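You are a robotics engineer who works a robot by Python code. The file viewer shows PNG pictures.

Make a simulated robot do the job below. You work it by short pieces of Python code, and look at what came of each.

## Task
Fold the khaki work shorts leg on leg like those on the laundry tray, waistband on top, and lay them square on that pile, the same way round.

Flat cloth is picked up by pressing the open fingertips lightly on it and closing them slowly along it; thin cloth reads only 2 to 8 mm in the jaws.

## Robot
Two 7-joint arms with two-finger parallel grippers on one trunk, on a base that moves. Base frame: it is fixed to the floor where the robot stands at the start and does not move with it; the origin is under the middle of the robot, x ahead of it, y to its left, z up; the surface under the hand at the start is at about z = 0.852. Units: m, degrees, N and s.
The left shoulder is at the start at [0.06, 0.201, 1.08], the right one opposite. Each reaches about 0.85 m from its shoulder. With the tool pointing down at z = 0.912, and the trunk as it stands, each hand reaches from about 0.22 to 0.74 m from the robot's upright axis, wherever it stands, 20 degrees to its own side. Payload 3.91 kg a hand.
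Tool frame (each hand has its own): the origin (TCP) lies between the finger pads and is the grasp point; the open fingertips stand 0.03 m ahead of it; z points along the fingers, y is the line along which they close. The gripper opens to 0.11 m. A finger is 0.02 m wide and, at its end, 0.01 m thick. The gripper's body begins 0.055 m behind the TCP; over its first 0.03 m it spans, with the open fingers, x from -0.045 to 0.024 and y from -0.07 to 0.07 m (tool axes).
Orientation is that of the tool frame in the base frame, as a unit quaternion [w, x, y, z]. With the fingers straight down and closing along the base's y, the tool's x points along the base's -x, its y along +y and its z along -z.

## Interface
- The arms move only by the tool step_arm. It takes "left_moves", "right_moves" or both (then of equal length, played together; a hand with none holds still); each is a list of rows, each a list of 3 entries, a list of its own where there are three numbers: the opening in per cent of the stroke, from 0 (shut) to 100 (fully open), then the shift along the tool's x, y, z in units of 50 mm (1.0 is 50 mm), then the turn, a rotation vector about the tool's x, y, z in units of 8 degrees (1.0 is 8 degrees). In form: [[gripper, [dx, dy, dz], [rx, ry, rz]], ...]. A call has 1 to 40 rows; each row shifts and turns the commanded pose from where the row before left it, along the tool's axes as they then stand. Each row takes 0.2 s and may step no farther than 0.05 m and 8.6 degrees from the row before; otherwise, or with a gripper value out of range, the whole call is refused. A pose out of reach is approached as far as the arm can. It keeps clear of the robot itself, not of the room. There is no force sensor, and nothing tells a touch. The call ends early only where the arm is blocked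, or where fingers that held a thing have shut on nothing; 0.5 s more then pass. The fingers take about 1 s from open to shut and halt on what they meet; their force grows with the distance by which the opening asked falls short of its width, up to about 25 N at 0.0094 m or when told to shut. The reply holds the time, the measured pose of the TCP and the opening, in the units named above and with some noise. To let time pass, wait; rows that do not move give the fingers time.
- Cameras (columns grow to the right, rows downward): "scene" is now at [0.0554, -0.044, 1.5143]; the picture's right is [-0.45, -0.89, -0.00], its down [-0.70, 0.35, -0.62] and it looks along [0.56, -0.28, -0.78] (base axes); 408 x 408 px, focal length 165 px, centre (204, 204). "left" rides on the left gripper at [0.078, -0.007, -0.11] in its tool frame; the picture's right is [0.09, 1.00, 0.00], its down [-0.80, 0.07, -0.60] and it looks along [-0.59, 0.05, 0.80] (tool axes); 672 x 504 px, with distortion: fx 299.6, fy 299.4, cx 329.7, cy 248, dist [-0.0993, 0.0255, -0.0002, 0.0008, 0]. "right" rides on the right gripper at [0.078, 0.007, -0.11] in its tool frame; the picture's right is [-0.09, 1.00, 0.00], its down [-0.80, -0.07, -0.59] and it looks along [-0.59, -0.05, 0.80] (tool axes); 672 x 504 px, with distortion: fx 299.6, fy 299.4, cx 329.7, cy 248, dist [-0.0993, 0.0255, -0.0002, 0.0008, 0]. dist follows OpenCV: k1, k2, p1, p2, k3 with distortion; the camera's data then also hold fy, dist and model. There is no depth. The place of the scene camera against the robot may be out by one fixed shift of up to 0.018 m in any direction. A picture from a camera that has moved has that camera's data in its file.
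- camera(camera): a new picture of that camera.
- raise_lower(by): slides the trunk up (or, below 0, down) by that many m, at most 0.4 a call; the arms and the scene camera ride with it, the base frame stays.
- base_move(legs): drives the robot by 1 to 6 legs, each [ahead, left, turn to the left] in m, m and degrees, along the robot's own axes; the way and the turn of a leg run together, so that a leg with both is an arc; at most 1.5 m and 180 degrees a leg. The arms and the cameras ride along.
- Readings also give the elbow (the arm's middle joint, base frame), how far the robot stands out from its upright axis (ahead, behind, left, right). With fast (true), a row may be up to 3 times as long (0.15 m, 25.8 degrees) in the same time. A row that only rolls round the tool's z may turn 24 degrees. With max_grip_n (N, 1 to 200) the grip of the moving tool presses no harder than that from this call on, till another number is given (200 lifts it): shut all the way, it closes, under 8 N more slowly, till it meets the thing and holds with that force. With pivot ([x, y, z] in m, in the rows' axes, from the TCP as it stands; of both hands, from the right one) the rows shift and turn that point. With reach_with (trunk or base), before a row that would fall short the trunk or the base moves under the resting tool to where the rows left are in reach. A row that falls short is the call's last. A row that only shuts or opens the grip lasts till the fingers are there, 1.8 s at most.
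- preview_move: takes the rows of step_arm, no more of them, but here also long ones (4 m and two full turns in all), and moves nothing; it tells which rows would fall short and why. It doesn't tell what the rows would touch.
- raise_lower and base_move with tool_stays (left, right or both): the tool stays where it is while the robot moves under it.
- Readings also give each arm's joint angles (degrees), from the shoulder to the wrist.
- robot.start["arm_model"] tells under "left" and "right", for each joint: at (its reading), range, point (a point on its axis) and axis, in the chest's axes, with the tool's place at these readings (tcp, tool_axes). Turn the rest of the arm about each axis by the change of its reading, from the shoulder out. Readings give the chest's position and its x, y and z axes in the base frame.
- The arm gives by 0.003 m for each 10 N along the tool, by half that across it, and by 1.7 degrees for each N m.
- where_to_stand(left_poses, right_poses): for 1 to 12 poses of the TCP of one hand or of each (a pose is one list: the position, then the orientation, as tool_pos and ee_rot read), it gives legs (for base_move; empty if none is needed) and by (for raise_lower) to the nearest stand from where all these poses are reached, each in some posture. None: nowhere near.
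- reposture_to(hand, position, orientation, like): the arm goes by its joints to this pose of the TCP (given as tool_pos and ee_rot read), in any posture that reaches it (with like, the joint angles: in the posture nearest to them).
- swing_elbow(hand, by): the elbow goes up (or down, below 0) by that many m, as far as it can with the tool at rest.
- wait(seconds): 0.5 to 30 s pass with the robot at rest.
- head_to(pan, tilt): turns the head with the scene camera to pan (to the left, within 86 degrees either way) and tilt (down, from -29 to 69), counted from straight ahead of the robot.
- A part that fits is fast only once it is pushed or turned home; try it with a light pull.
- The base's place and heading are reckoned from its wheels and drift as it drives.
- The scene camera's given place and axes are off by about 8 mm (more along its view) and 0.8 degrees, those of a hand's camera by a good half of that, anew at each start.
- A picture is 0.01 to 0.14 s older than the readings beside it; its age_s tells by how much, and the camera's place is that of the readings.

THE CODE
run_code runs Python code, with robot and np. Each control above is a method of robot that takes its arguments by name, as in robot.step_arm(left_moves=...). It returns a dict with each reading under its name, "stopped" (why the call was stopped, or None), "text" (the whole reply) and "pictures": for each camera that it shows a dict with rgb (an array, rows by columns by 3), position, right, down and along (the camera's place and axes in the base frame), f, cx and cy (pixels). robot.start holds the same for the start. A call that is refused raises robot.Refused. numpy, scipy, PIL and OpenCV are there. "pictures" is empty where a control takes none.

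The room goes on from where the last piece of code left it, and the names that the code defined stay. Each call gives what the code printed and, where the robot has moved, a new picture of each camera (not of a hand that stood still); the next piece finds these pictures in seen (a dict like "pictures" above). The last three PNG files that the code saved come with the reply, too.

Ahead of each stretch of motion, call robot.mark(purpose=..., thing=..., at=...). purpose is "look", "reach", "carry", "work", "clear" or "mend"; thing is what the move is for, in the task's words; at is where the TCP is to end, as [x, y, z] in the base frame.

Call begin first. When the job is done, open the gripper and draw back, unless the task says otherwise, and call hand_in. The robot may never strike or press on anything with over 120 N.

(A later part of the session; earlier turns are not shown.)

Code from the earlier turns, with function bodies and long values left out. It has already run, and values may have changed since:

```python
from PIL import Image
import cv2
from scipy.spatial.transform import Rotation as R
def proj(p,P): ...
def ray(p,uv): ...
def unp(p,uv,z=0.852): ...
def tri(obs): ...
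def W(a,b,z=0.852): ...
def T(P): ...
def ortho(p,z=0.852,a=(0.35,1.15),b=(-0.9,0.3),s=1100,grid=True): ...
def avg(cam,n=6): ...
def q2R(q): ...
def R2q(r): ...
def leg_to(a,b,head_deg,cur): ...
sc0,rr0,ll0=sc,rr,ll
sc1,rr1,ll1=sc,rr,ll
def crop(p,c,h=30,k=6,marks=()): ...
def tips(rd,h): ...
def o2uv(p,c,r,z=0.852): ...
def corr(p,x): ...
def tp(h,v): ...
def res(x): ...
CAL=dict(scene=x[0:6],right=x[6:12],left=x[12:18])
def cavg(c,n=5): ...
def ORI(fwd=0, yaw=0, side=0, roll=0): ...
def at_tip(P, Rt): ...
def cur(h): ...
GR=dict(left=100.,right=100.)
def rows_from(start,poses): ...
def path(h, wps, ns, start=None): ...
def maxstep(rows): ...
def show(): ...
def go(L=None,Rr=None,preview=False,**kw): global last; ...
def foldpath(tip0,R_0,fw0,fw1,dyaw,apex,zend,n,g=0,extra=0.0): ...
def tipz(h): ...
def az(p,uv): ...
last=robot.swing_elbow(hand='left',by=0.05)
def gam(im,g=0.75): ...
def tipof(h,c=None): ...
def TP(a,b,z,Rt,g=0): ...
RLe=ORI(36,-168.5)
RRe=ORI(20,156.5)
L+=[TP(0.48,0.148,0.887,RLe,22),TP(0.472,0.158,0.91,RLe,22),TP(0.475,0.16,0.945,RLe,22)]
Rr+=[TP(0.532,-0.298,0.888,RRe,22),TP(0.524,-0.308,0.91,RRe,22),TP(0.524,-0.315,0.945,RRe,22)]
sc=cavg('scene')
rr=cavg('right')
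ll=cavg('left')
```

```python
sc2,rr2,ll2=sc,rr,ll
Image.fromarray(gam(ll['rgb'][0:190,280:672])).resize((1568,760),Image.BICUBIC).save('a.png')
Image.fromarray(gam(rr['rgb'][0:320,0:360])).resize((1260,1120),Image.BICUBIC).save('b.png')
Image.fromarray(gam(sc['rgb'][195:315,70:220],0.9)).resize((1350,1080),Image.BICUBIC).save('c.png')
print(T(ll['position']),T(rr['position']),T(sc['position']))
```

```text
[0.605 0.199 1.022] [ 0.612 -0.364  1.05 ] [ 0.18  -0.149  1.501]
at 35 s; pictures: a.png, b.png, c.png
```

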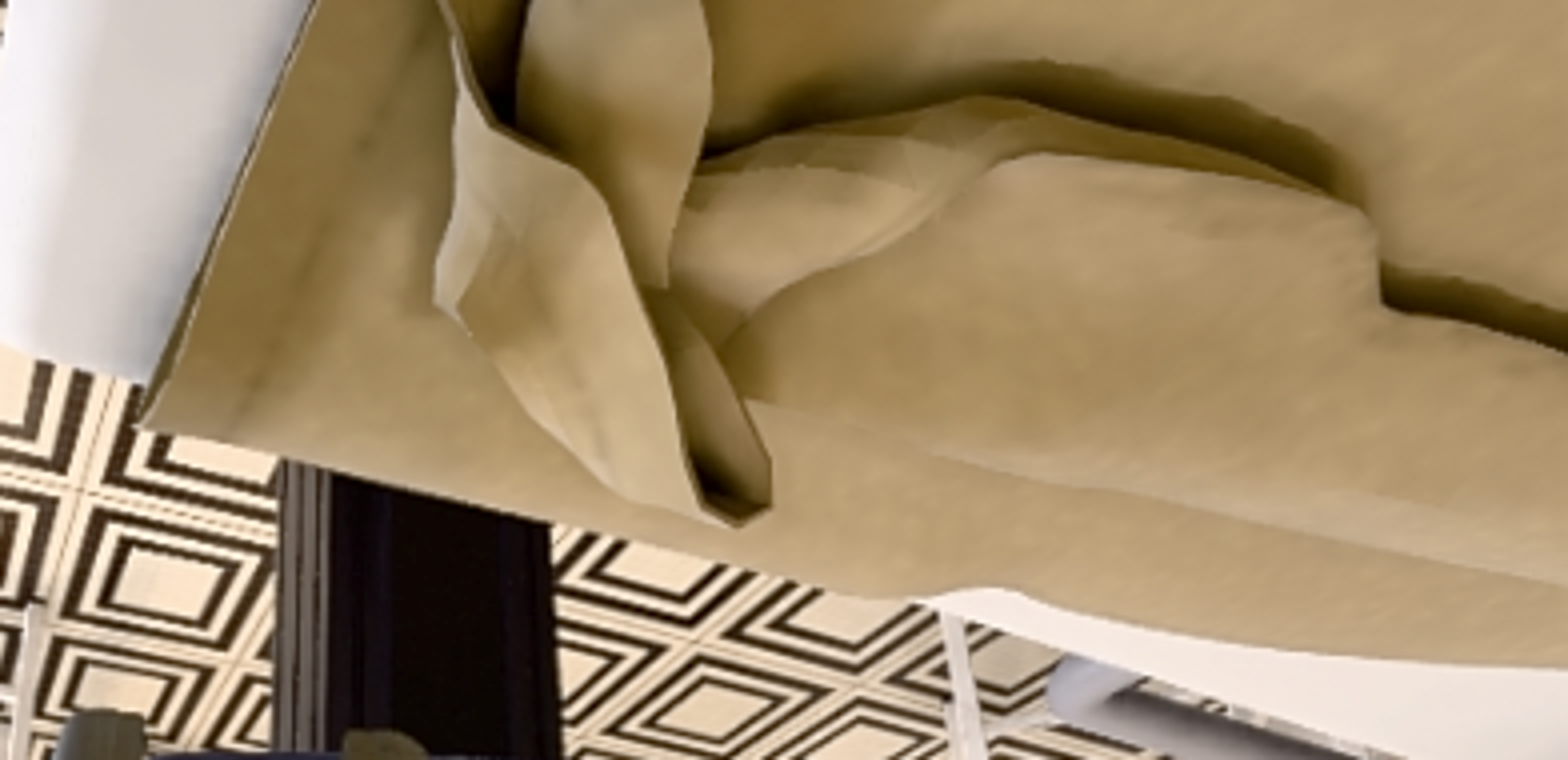

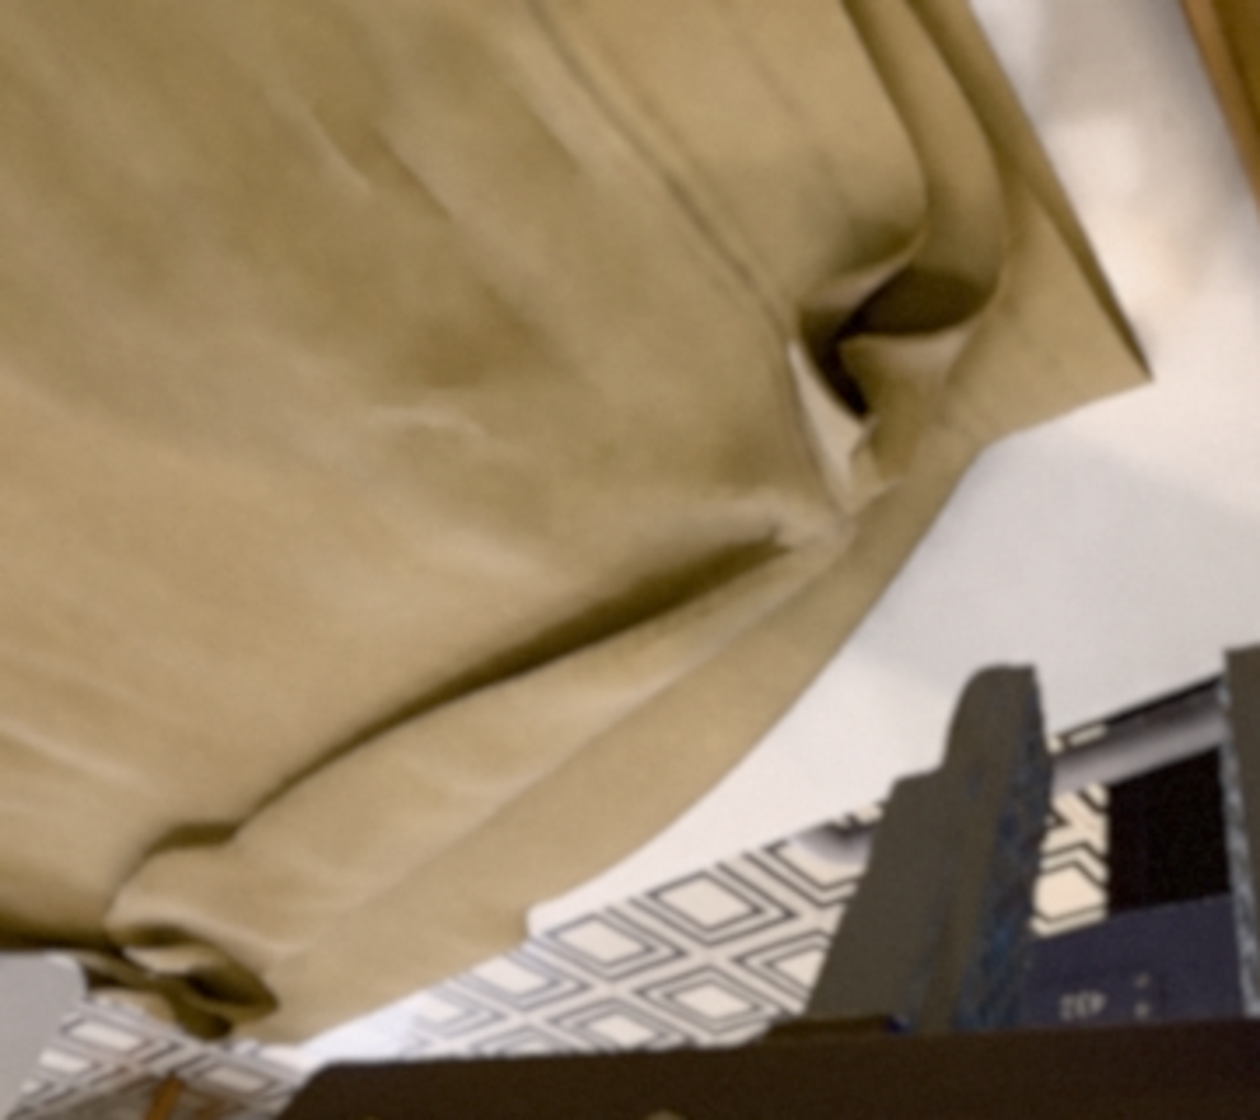

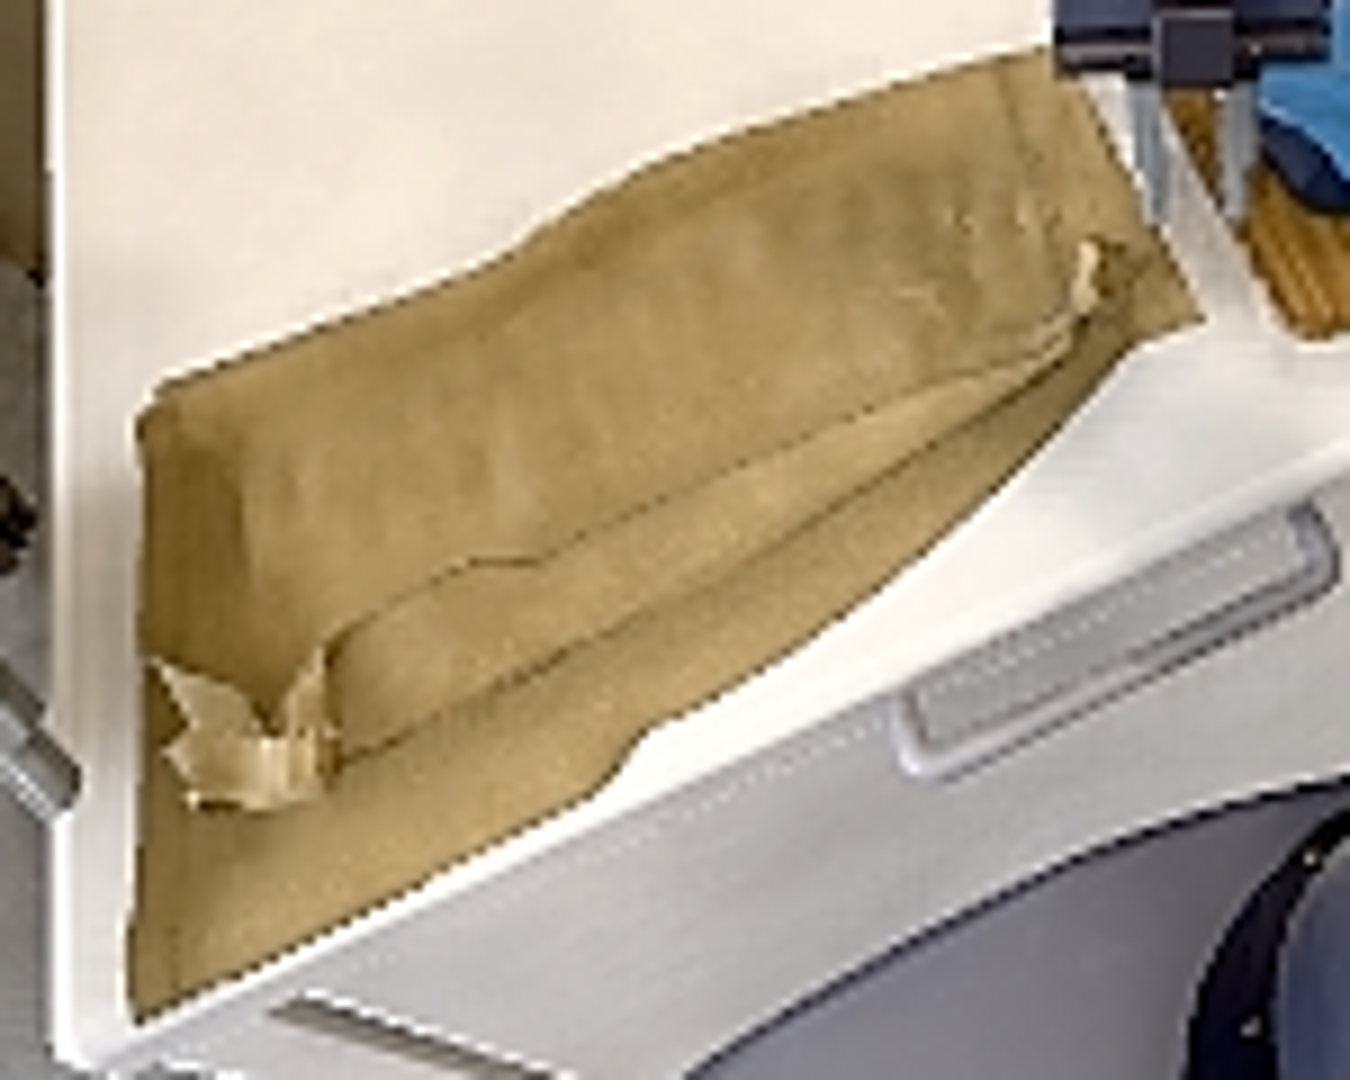

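```python
def tr(*obs):
    X,e=tri([(p,np.array(uv,float)) for p,uv in obs]);return T(X),e
Lp=lambda x,y:(x/4+280-.5,y/4-.5); Rp=lambda x,y:(x/3.5-.5,y/3.5-.5); Sp=lambda x,y:(x/9+70-.5,y/9+195-.5)
print('hem tip',tr((ll,Lp(745,520)),(rr,Rp(275,1000))))
print('hem tip',tr((ll,Lp(745,520)),(sc,Sp(320,740))),tr((ll,Lp(745,520)),(sc,Sp(320,790))))
print('hem left kink',tr((ll,Lp(438,300)),(sc,Sp(165,750))),tr((ll,Lp(438,300)),(sc,Sp(190,800))))
print('pocket notch',tr((ll,Lp(1382,300)),(sc,Sp(545,562))),tr((ll,Lp(1382,300)),(rr,Rp(238,835))))
print('pocket top',tr((ll,Lp(1365,208)),(sc,Sp(480,557))))
print('waist ear a',tr((rr,Rp(792,345)),(sc,Sp(1092,243))))
print('waist ear b',tr((rr,Rp(843,345)),(sc,Sp(1118,250))))
print('bottom waist corner',tr((rr,Rp(1153,379)),(sc,Sp(1203,320))))
print('bottom hem corner',tr((ll,Lp(137,427)),(sc,Sp(133,1024))))
Image.fromarray(np.hstack([gam(ortho(p,z=0.875,a=(0.4,0.62),b=(0.0,0.2),s=3000)) for p in (ll,sc)])).save('a.png')
Image.fromarray(np.hstack([gam(ortho(p,z=0.872,a=(0.45,0.67),b=(-0.36,-0.16),s=3000)) for p in (rr,sc)])).save('b.png')
```

```text
hem tip (array([0.47 , 0.073, 0.88 ]), [array([ 1.9, -4.3]), array([1.1, 2.1])])
hem tip (array([0.48 , 0.084, 0.894]), [array([-0.5,  0.1]), array([ 0.1, -0.1])]) (array([0.469, 0.083, 0.888]), [array([-11.8,   2.4]), array([ 1.5, -2.2])])
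hem left kink (array([0.502, 0.142, 0.892]), [array([ 7.8, -2.1]), array([-1.,  1.])]) (array([0.488, 0.139, 0.877]), [array([ 0.7, -0.2]), array([-0.1,  0.1])])
pocket notch (array([ 0.528, -0.   ,  0.864]), [array([ 1.6, -0.3]), array([-0. ,  0.2])]) (array([ 0.526, -0.002,  0.863]), [array([-0.8,  1. ]), array([-0.3, -0.4])])
pocket top (array([0.539, 0.024, 0.869]), [array([ 3.8, -0.8]), array([-0.1,  0.4])])
waist ear a (array([ 0.558, -0.276,  0.886]), [array([ 1.8, -0. ]), array([-0.2, -0.1])])
waist ear b (array([ 0.552, -0.284,  0.884]), [array([6.2, 0.1]), array([-0.8, -0.2])])
bottom waist corner (array([ 0.509, -0.314,  0.856]), [array([-2.2,  0.1]), array([ 0.3, -0. ])])
bottom hem corner (array([0.425, 0.172, 0.855]), [array([-0.9,  0.3]), array([ 0.3, -0.2])])
at 35 s; pictures: a.png, b.png
```

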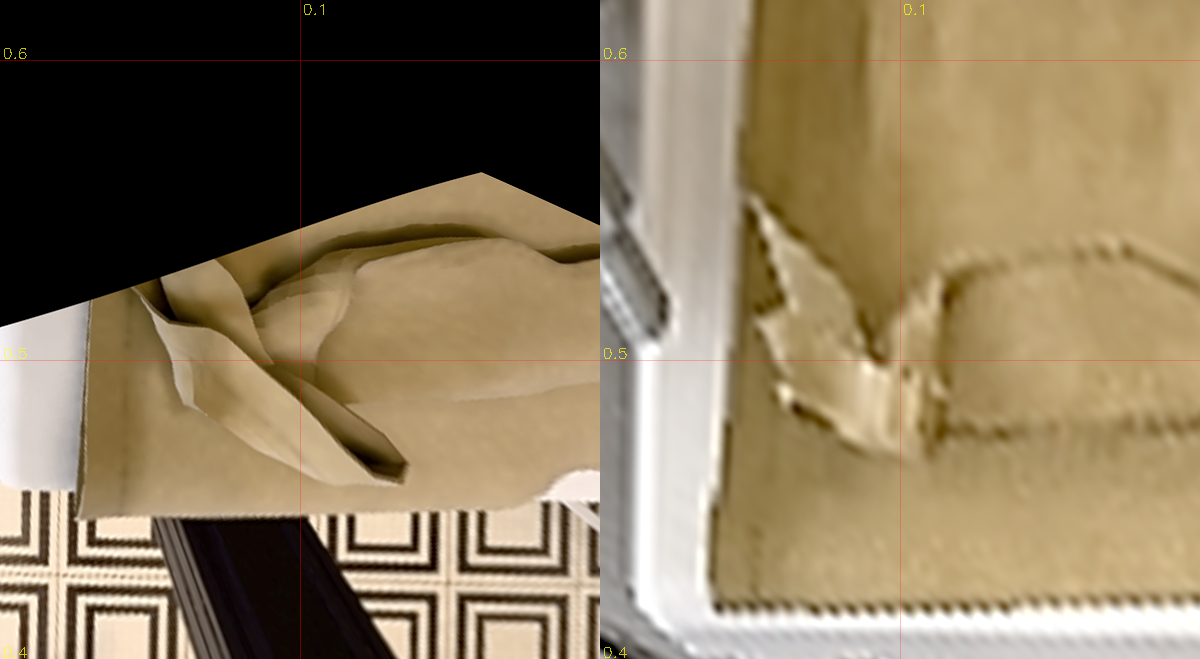

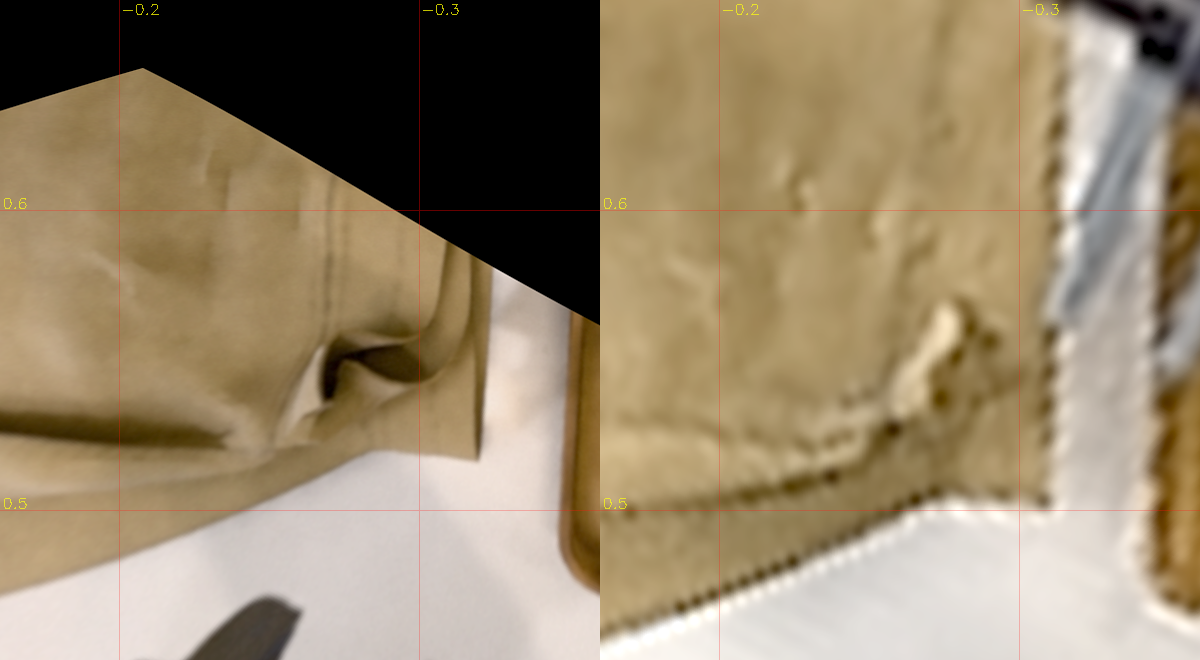

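```python
def TC(a,b,z,Rt,g=0): return (g,W(a,b,z)-Rt.apply([0,0,0.03]),Rt)   # by the middle of the fingertips
def tipc(h): P,Rt=cur(h);return T(P+Rt.apply([0,0,0.03]))
RLg=ORI(0,-130);RRg=ORI(0,135)
L=path('left',[TC(0.483,0.089,0.915,RLg,36)],[7]);Rr=path('right',[TC(0.55,-0.277,0.91,RRg,36)],[7])
go(L,Rr,preview=True)
robot.mark(purpose='mend',thing='turned-back corners of the khaki work shorts',at=W(0.483,0.089,0.905).tolist())
go(L,Rr)
sc=cavg('scene');rr=cavg('right');ll=cavg('left')
Image.fromarray(np.hstack([crop(ll,(338,150),150,2+0),crop(rr,(326,150),150,2)])).resize((1500,750),Image.BICUBIC).save('a.png')
```

```text
{'left_moves': (7, array([0.011, 7.463])), 'right_moves': (7, array([0.008, 4.183]))}
every row is in reach
{'left_moves': (7, array([0.011, 7.463])), 'right_moves': (7, array([0.008, 4.183]))}
left tcp [0.482 0.09  0.945] err mm [-1.039  0.783 -0.1  ] rot err 0.5 w 0.0403 [-6.6, 19.4, 0.5, 125.7, -30.5, 41.5, -98.3] elbow [0.303 0.201 1.383]
right tcp [ 0.549 -0.276  0.941] err mm [-1.221  1.193  0.5  ] rot err 0.2 w 0.0403 [26.2, 35.9, 43.3, 112.3, -53.4, 59.1, -86.5] elbow [ 0.368 -0.475  1.307]
stopped None chest [ 0.133 -0.097  1.079] t 37.4
at 37 s; pictures: scene, right, left, a.png
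```

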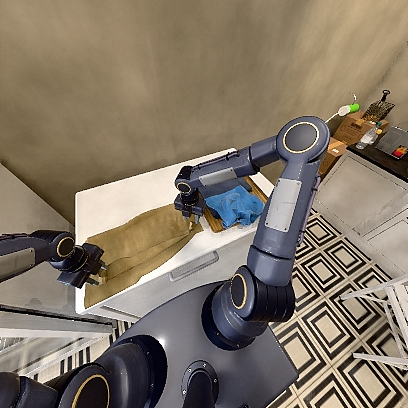

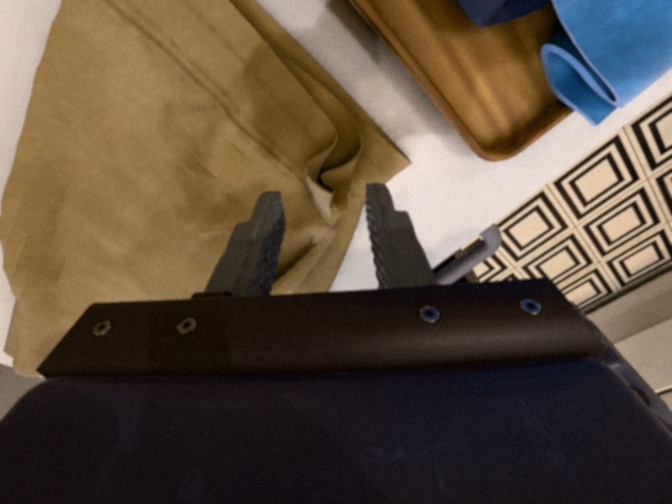

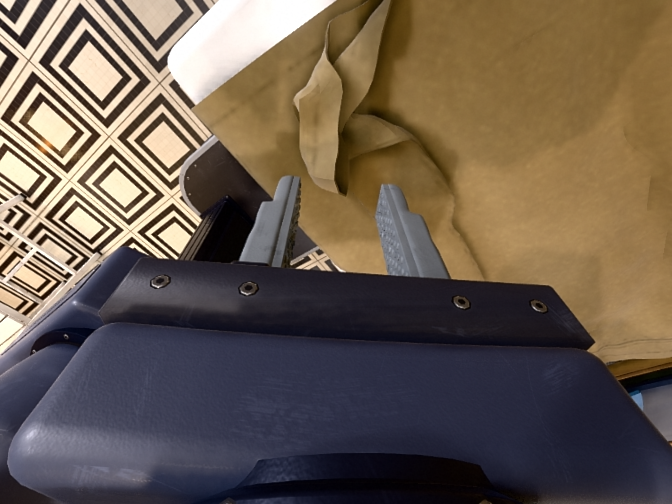

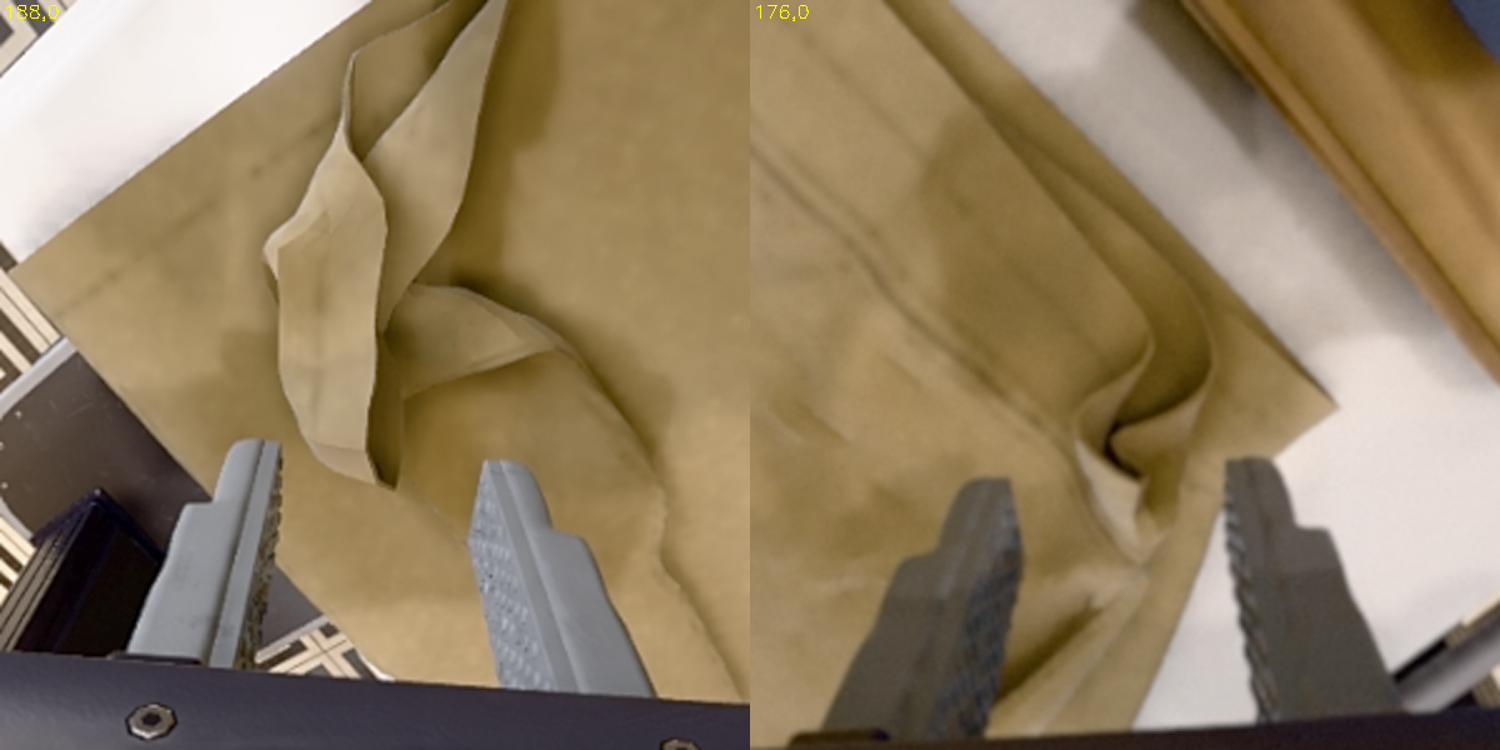

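```python
print('hem tip',tr((ll2,Lp(745,520)),(ll,(341.5,193.5))))
print('hem edge 3cm back',tr((ll2,Lp(640,290)),(ll,(188+380/2.5,300/2.5))))
print('waist corner',tr((rr2,Rp(865,422)),(rr,(331.5,191))))
print('waist peak',tr((rr2,Rp(792,345)),(rr,(305.5,175.5))))
print('waist kink',tr((rr2,Rp(843,345)),(rr,(176+362/2.5-.5,435/2.5-.5))))
print('waist base',tr((rr2,Rp(850,512)),(rr,(176+390/2.5-.5,562/2.5-.5))))
print('bottom waist corner',tr((rr2,Rp(1153,379)),(rr,(176+587/2.5-.5,406/2.5-.5))))
Image.fromarray(np.hstack([crop(rr,(326,180),50,8),crop(rr2,(245,110),50,8)])).save('a.png')
```

```text
hem tip (array([0.48 , 0.083, 0.894]), [array([0.6, 0.1]), array([-0.6, -0.3])])
hem edge 3cm back (array([0.501, 0.116, 0.881]), [array([0., 0.]), array([0., 0.])])
waist corner (array([ 0.544, -0.279,  0.892]), [array([-0.2, -0.1]), array([0.3, 0. ])])
waist peak (array([ 0.56 , -0.276,  0.888]), [array([-0.8, -0.3]), array([0.9, 0.1])])
waist kink (array([ 0.553, -0.279,  0.88 ]), [array([-0.3, -0.2]), array([0.4, 0.1])])
waist base (array([ 0.525, -0.257,  0.879]), [array([-0.3, -0.2]), array([0.4, 0.1])])
bottom waist corner (array([ 0.507, -0.315,  0.854]), [array([-0.1, -0.1]), array([0.2, 0.1])])
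at 37 s; pictures: a.png
```

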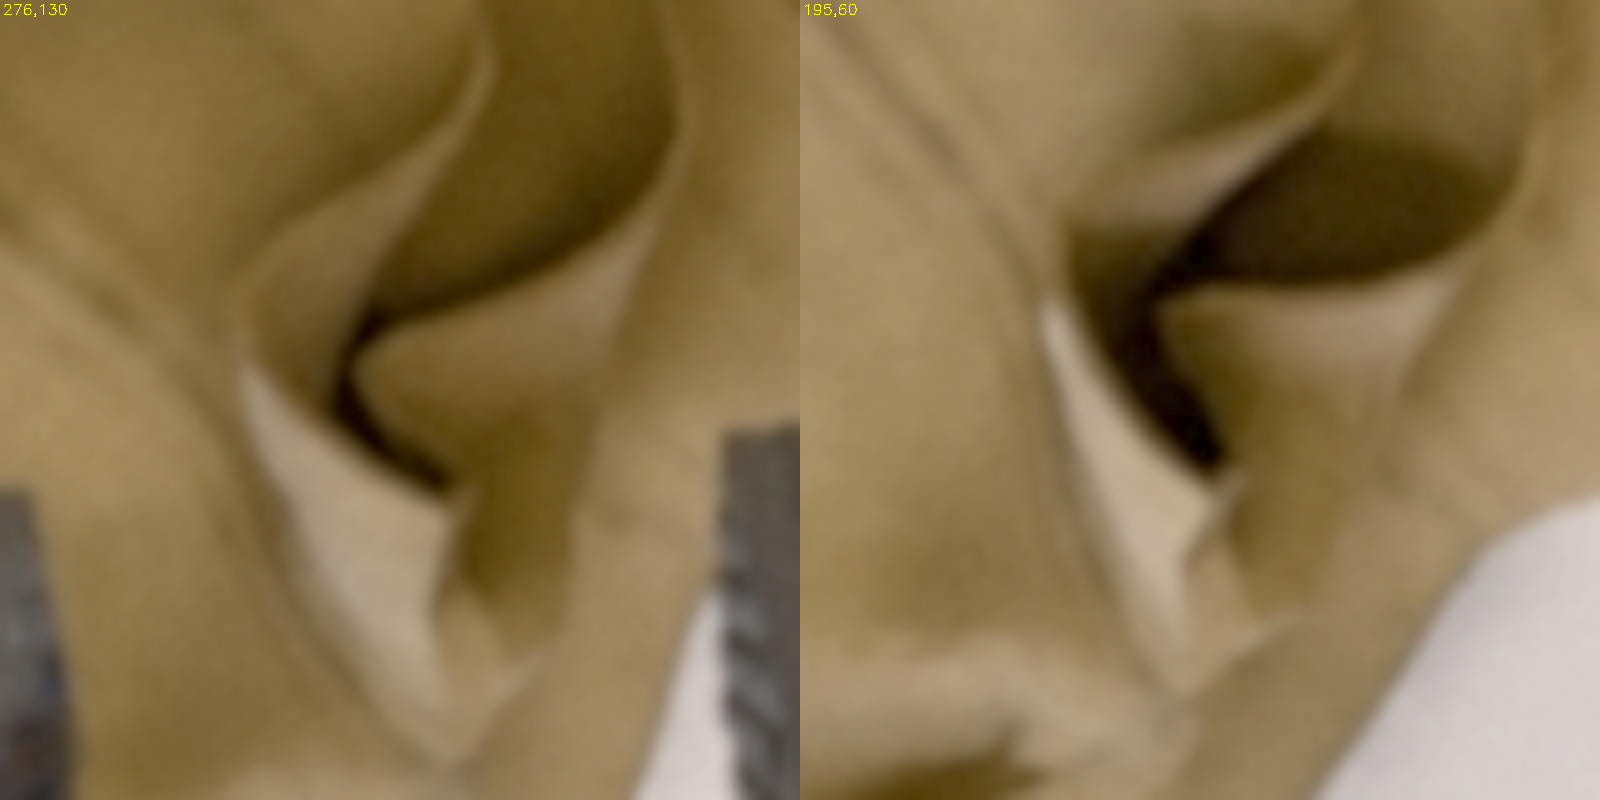

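```python
robot.mark(purpose='mend',thing='turned-back corners of the khaki work shorts',at=W(0.484,0.087,0.908).tolist())
L=path('left',[TC(0.485,0.087,0.878,RLg,36)],[3])+[TC(0.485,0.087,0.878,RLg,0)]
Rr=path('right',[TC(0.546,-0.277,0.877,RRg,36)],[3])+[TC(0.546,-0.277,0.877,RRg,0)]
go(L,Rr)
def lean(Rt,x=0,y=0): return Rt*R.from_rotvec(np.radians([x,y,0]))
RL2=lean(ORI(0,-135),-20);RR2=lean(RRg,22)
L=path('left',[TC(0.487,0.152,0.925,lean(RLg,-12)),TC(0.452,0.163,0.905,RL2),TC(0.428,0.163,0.872,RL2)],[5,3,3])
Rr=path('right',[TC(0.541,-0.305,0.898,lean(RRg,12)),TC(0.524,-0.308,0.886,RR2),TC(0.516,-0.307,0.87,RR2)],[5,3,3])
if min(last['left_gripper_width'],last['right_gripper_width'])>0.0008:
    go(L,Rr,preview=True)
    robot.mark(purpose='mend',thing='turned-back corners of the khaki work shorts',at=L[-1][1].tolist())
    go(L,Rr)
sc=cavg('scene');rr=cavg('right');ll=cavg('left')
Image.fromarray(ortho(sc,z=0.862,a=(0.35,0.85),b=(-0.45,0.25),s=1600)).save('a.png')
```

```text
{'left_moves': (4, array([0.012, 0.   ])), 'right_moves': (4, array([0.011, 0.   ]))}
left tcp [0.483 0.087 0.908] err mm [-1.842  0.355 -0.1  ] rot err 0.3 w 0.002 [-6.9, 25.8, -2.1, 126.8, -35.2, 34.2, -94.2] elbow [0.338 0.192 1.371]
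right tcp [ 0.545 -0.277  0.908] err mm [-0.821  0.494  0.7  ] rot err 0.1 w 0.003 [26.4, 39.9, 41.1, 114.0, -58.8, 55.7, -82.9] elbow [ 0.384 -0.479  1.29 ]
stopped None chest [ 0.133 -0.098  1.079] t 39.3
{'left_moves': (11, array([0.025, 3.144])), 'right_moves': (11, array([0.012, 3.333]))}
every row is in reach
{'left_moves': (11, array([0.025, 3.144])), 'right_moves': (11, array([0.012, 3.333]))}
left tcp [0.419 0.171 0.899] err mm [-1.941  0.57  -0.891] rot err 0.4 w 0.002 [40.5, 11.5, 10.1, 142.2, 3.6, 11.5, -171.6] elbow [0.243 0.259 1.376]
right tcp [ 0.507 -0.314  0.899] err mm [-1.071  0.574  1.084] rot err 0.4 w 0.003 [49.7, 28.9, 42.7, 131.0, -63.5, 21.9, -92.6] elbow [ 0.296 -0.518  1.315]
stopped None chest [ 0.132 -0.097  1.079] t 42.2
at 42 s; pictures: scene, right, left, a.png
```

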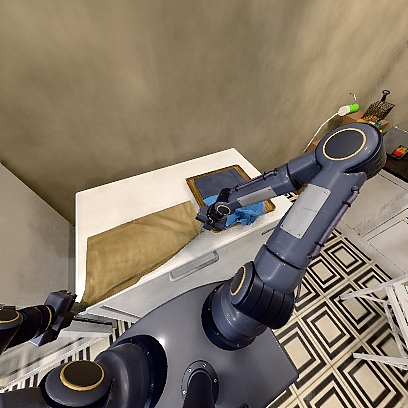

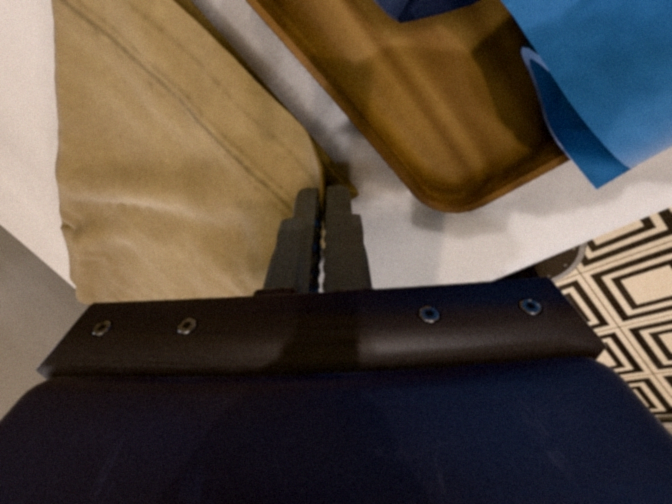

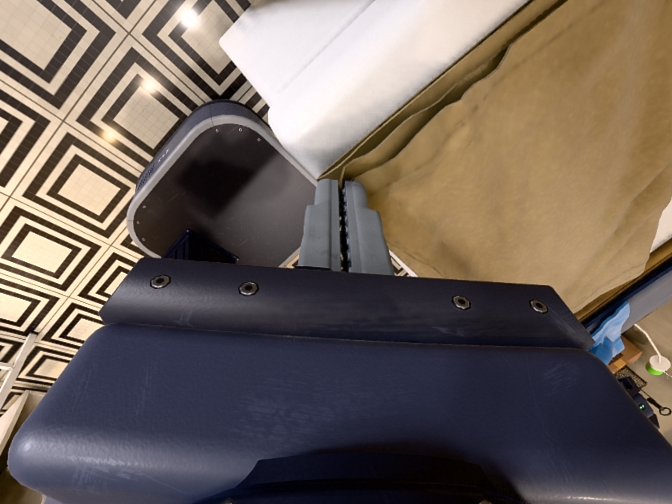

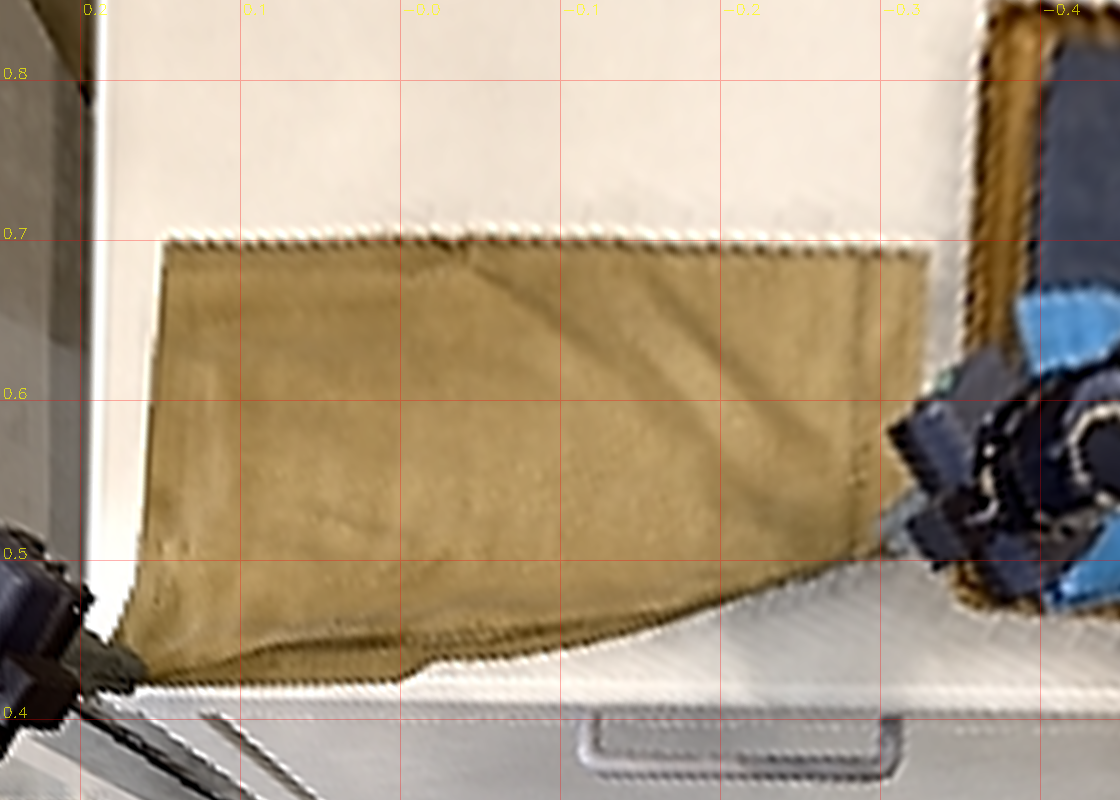

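```python
robot.mark(purpose='clear',thing='khaki work shorts',at=W(0.44,0.16,0.99).tolist())
RL3=lean(ORI(0,-130),-14)
L=[TC(0.429,0.162,0.869,RL2,0),TC(0.429,0.162,0.869,RL2,14),TC(0.421,0.169,0.869,RL2,14),TC(0.413,0.176,0.871,lean(ORI(0,-133),-17),14)]
Rr=[TC(0.517,-0.306,0.868,RR2,0),TC(0.517,-0.306,0.868,RR2,14),TC(0.509,-0.313,0.868,RR2,14),TC(0.501,-0.32,0.871,RR2,14)]
s=(L[-1][1],L[-1][2]);GR['left']=14
L+=path('left',[TC(0.42,0.172,0.905,lean(ORI(0,-122),-8),14),TC(0.45,0.15,0.97,ORI(0,-100),14)],[2,4],start=s)
s=(Rr[-1][1],Rr[-1][2]);GR['right']=14
Rr+=path('right',[TC(0.497,-0.324,0.905,lean(ORI(0,128),14),14),TC(0.50,-0.36,0.99,ORI(0,105),14)],[2,4],start=s)
go(L,Rr,preview=True)
go(L,Rr)
sc=cavg('scene');rr=cavg('right');ll=cavg('left')
Image.fromarray(ortho(sc,z=0.862,a=(0.35,0.85),b=(-0.45,0.25),s=1600)).save('a.png')
```

```text
{'left_moves': (10, array([0.02 , 7.102])), 'right_moves': (10, array([0.027, 6.719]))}
every row is in reach
{'left_moves': (10, array([0.02 , 7.102])), 'right_moves': (10, array([0.027, 6.719]))}
left tcp [0.448 0.15  1.   ] err mm [-1.786  0.352 -0.5  ] rot err 0.4 w 0.015 [6.5, 3.1, 6.4, 127.6, -26.1, 52.0, -83.1] elbow [0.21  0.222 1.396]
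right tcp [ 0.499 -0.359  1.021] err mm [-0.735  0.662  1.   ] rot err 0.2 w 0.015 [45.8, 12.6, 50.5, 115.8, -34.1, 62.4, -83.2] elbow [ 0.241 -0.461  1.371]
stopped None chest [ 0.132 -0.097  1.079] t 45.1
at 45 s; pictures: scene, right, left, a.png
```

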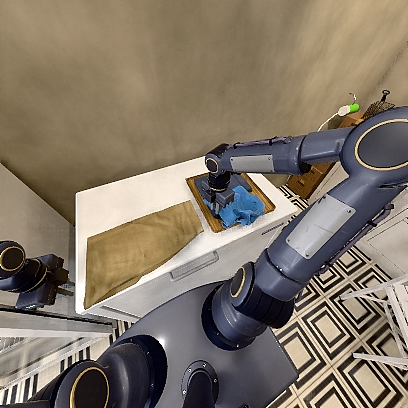

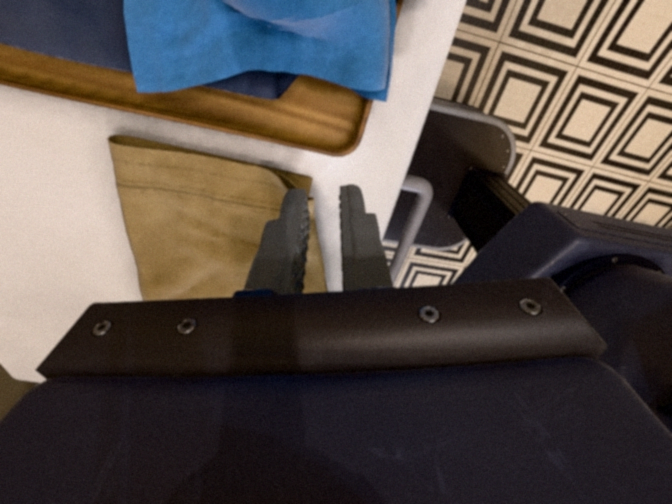

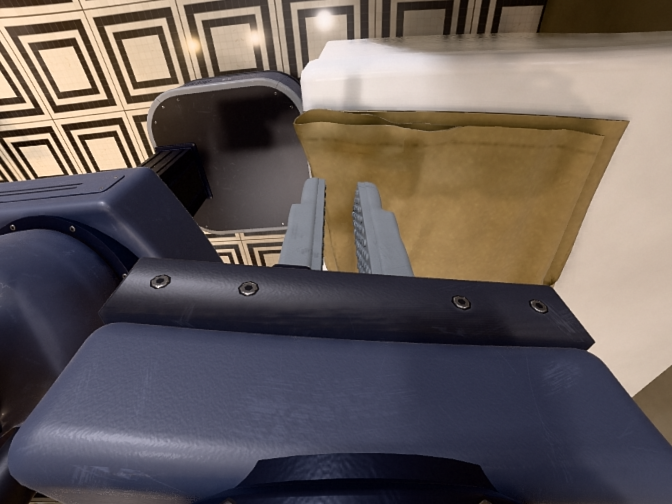

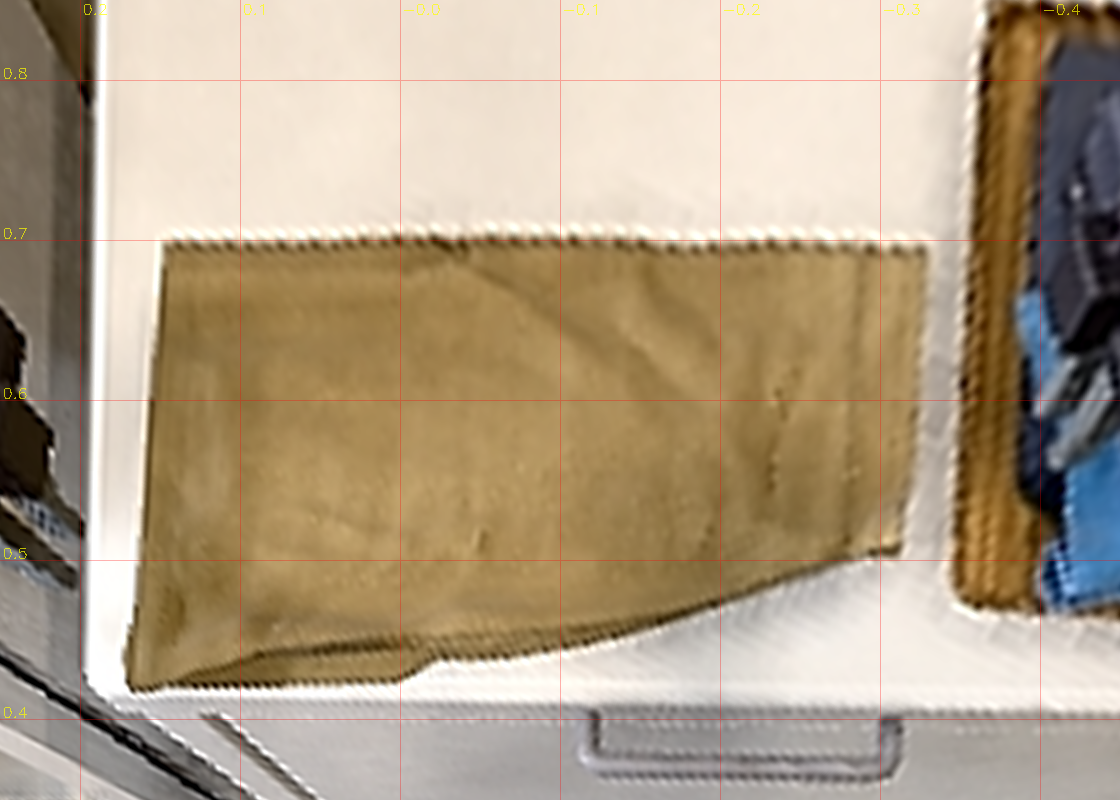

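```python
sc3,rr3,ll3=sc,rr,ll
r0c,r1c=corr(rr0,CAL['right']),corr(rr1,CAL['right'])
def bluemask(im):
    im=im.astype(float);return (im[...,2]>1.5*im[...,0])&(im[...,2]>105)&(im[...,1]>1.25*im[...,0])
box=dict(a=(0.40,0.70),b=(-0.68,-0.34),s=1500)
def centroid(p,z,**bx):
    m=bluemask(ortho(p,z=z,grid=False,**bx));r,c=np.nonzero(m)
    return np.array([bx['a'][1]-(r.mean()+.5)/bx['s'],bx['b'][1]-(c.mean()+.5)/bx['s']]),m.sum()/bx['s']**2
for p in (r1c,corr(sc1,CAL['scene']),corr(sc0,CAL['scene'])): print(centroid(p,0.895,**box))
zs=np.arange(0.86,0.94,0.002);cost=[]
def nrm(im):
    g=im.astype(np.float32).mean(2);g=cv2.GaussianBlur(g,(0,0),1.5);g=g-cv2.GaussianBlur(g,(0,0),9);return g
for z in zs:
    g0,g1=[nrm(ortho(p,z=z,grid=False,**box)) for p in (r0c,r1c)]
    bl=lambda x:cv2.GaussianBlur(x,(0,0),11)
    cost.append(bl(g0*g1)/np.sqrt(bl(g0*g0)*bl(g1*g1)+1e-3))
cost=np.array(cost);Hm=zs[cost.argmax(0)]
col=cv2.applyColorMap(((Hm-0.86)/0.08*255).astype(np.uint8),cv2.COLORMAP_JET)[...,::-1].copy();col[cost.max(0)<0.6]=0
Image.fromarray(np.hstack([ortho(r1c,z=0.905,**box),ortho(r0c,z=0.905,**box),col])).save('a.png')
print('b   ',np.arange(-0.40,-0.63,-0.02))
for a in np.arange(0.64,0.45,-0.02):
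    print('%.2f'%a,np.array([Hm[int((0.7-a)*1500),int((-0.34-b)*1500)] for b in np.arange(-0.40,-0.63,-0.02)]))
```

```text
(array([ 0.547, -0.509]), np.float64(0.03883955555555556))
(array([ 0.546, -0.498]), np.float64(0.039780888888888886))
(array([ 0.541, -0.501]), np.float64(0.03794311111111111))
b    [-0.4  -0.42 -0.44 -0.46 -0.48 -0.5  -0.52 -0.54 -0.56 -0.58 -0.6  -0.62]
0.64 [0.89  0.86  0.874 0.902 0.892 0.892 0.894 0.898 0.914 0.908 0.906 0.888]
0.62 [0.89  0.86  0.892 0.918 0.908 0.902 0.902 0.904 0.908 0.906 0.89  0.89 ]
0.60 [0.864 0.886 0.888 0.928 0.92  0.918 0.91  0.904 0.9   0.91  0.89  0.888]
0.58 [0.86  0.882 0.884 0.918 0.938 0.922 0.91  0.888 0.918 0.914 0.892 0.878]
0.56 [0.906 0.91  0.912 0.88  0.906 0.904 0.898 0.9   0.924 0.916 0.866 0.86 ]
0.54 [0.89  0.898 0.906 0.916 0.908 0.896 0.896 0.9   0.908 0.908 0.86  0.86 ]
0.52 [0.888 0.934 0.898 0.912 0.914 0.924 0.9   0.9   0.906 0.906 0.918 0.876]
0.50 [0.89  0.89  0.886 0.908 0.91  0.922 0.928 0.88  0.904 0.902 0.91  0.868]
0.48 [0.938 0.892 0.886 0.884 0.882 0.914 0.936 0.93  0.894 0.896 0.882 0.878]
0.46 [0.934 0.882 0.872 0.884 0.888 0.886 0.908 0.91  0.89  0.888 0.86  0.88 ]
at 45 s; pictures: a.png
```

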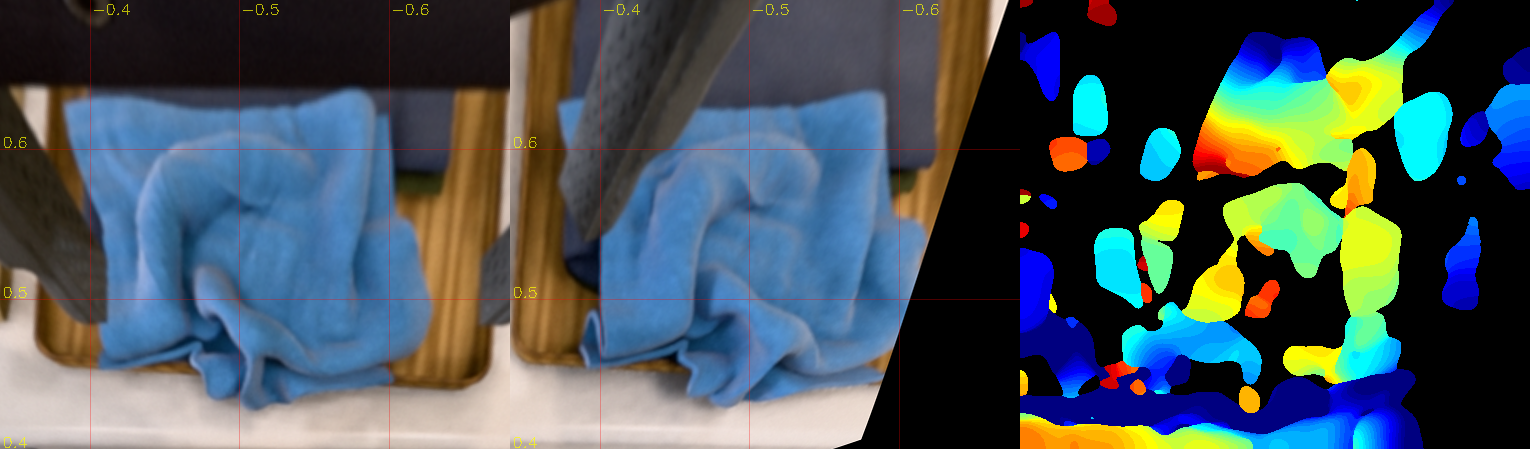

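```python
Rv=ORI(0,0)
Rr=path('right',[TC(0.525,-0.46,0.985,ORI(0,25),90),TC(0.535,-0.483,0.945,Rv,100),TC(0.535,-0.483,0.893,Rv,100)],[10,3,3])
go(None,Rr,preview=True)
robot.mark(purpose='reach',thing='blue cloth lying on the pile',at=Rr[-1][1].tolist())
go(None,Rr)
rr=cavg('right')
Image.fromarray(gam(rr['rgb'][0:320,120:540])).resize((1260,960),Image.BICUBIC).save('a.png')
```

```text
{'right_moves': (16, array([0.019, 8.333]))}
every row is in reach
{'right_moves': (16, array([0.019, 8.333]))}
left tcp [0.448 0.151 1.   ] err mm [-1.861  0.538 -0.1  ] rot err 0.3 w 0.015 [6.6, 3.0, 6.4, 127.6, -26.0, 52.0, -83.3] elbow [0.209 0.222 1.396]
right tcp [ 0.535 -0.483  0.924] err mm [-0.397  0.427  1.2  ] rot err 0.3 w 0.1096 [45.2, 25.9, 26.7, 105.9, -40.2, 50.3, 4.3] elbow [ 0.294 -0.501  1.329]
stopped None chest [ 0.132 -0.098  1.08 ] t 48.9
at 49 s; pictures: scene, right, a.png
```

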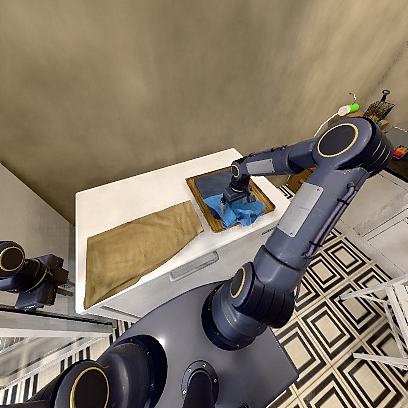

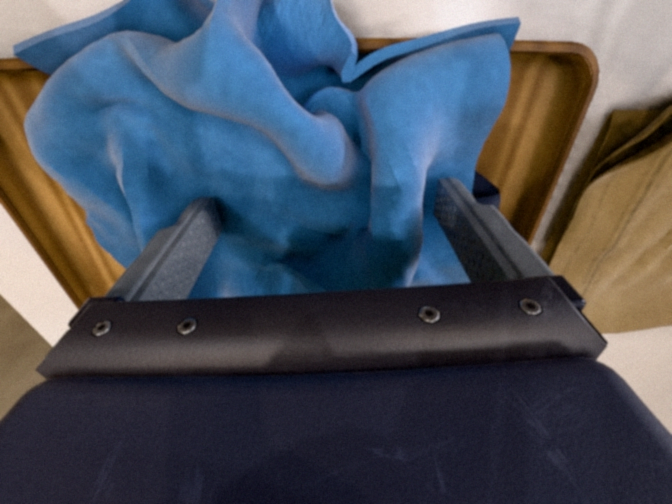

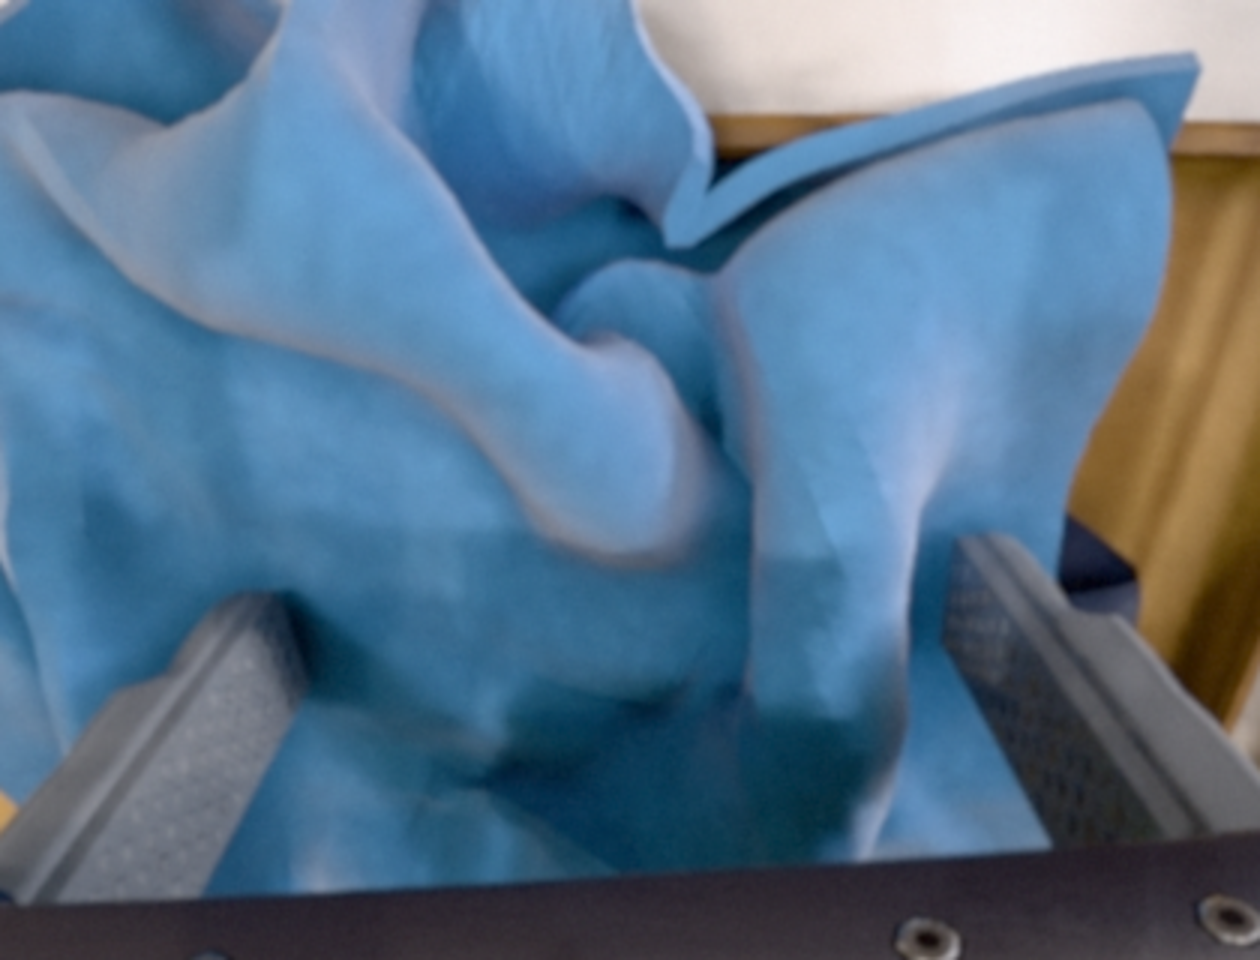

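```python
robot.mark(purpose='carry',thing='blue cloth lying on the pile',at=W(0.86,-0.2,0.93).tolist())
Rr=[TC(0.535,-0.483,0.892,Rv,50),TC(0.535,-0.483,0.892,Rv,0)]
go(None,Rr)
if last['right_gripper_width']>0.0015:
    Rr=path('right',[TC(0.537,-0.487,0.95,Rv),TC(0.55,-0.49,1.12,ORI(10,0))],[3,5])
    go(None,Rr)
sc=cavg('scene');rr=cavg('right')
Image.fromarray(gam(sc['rgb'][110:260,160:310],0.9)).resize((1050,1050),Image.BICUBIC).save('a.png')
```

```text
{'right_moves': (2, array([0.001, 0.   ]))}
left tcp [0.448 0.15  1.   ] err mm [-1.73   0.482 -0.1  ] rot err 0.3 w 0.015 [6.6, 3.0, 6.4, 127.6, -26.0, 52.1, -83.3] elbow [0.209 0.222 1.396]
right tcp [ 0.534 -0.482  0.923] err mm [-0.92   1.186  1.3  ] rot err 0.4 w 0.0074 [45.0, 25.9, 26.4, 106.1, -40.3, 50.0, 4.4] elbow [ 0.294 -0.501  1.33 ]
stopped None chest [ 0.132 -0.098  1.08 ] t 53.3
{'right_moves': (8, array([0.041, 2.   ]))}
left tcp [0.448 0.151 1.   ] err mm [-1.75   0.798 -0.2  ] rot err 0.3 w 0.015 [6.6, 3.1, 6.4, 127.5, -26.1, 52.1, -83.3] elbow [0.21  0.222 1.396]
right tcp [ 0.544 -0.489  1.152] err mm [-0.937  1.349  2.056] rot err 0.3 w 0.0074 [45.0, 3.1, 32.0, 90.2, -19.5, 73.0, -11.9] elbow [ 0.204 -0.427  1.392]
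stopped None chest [ 0.132 -0.097  1.079] t 55.4
at 57 s; pictures: scene, right, a.png
```

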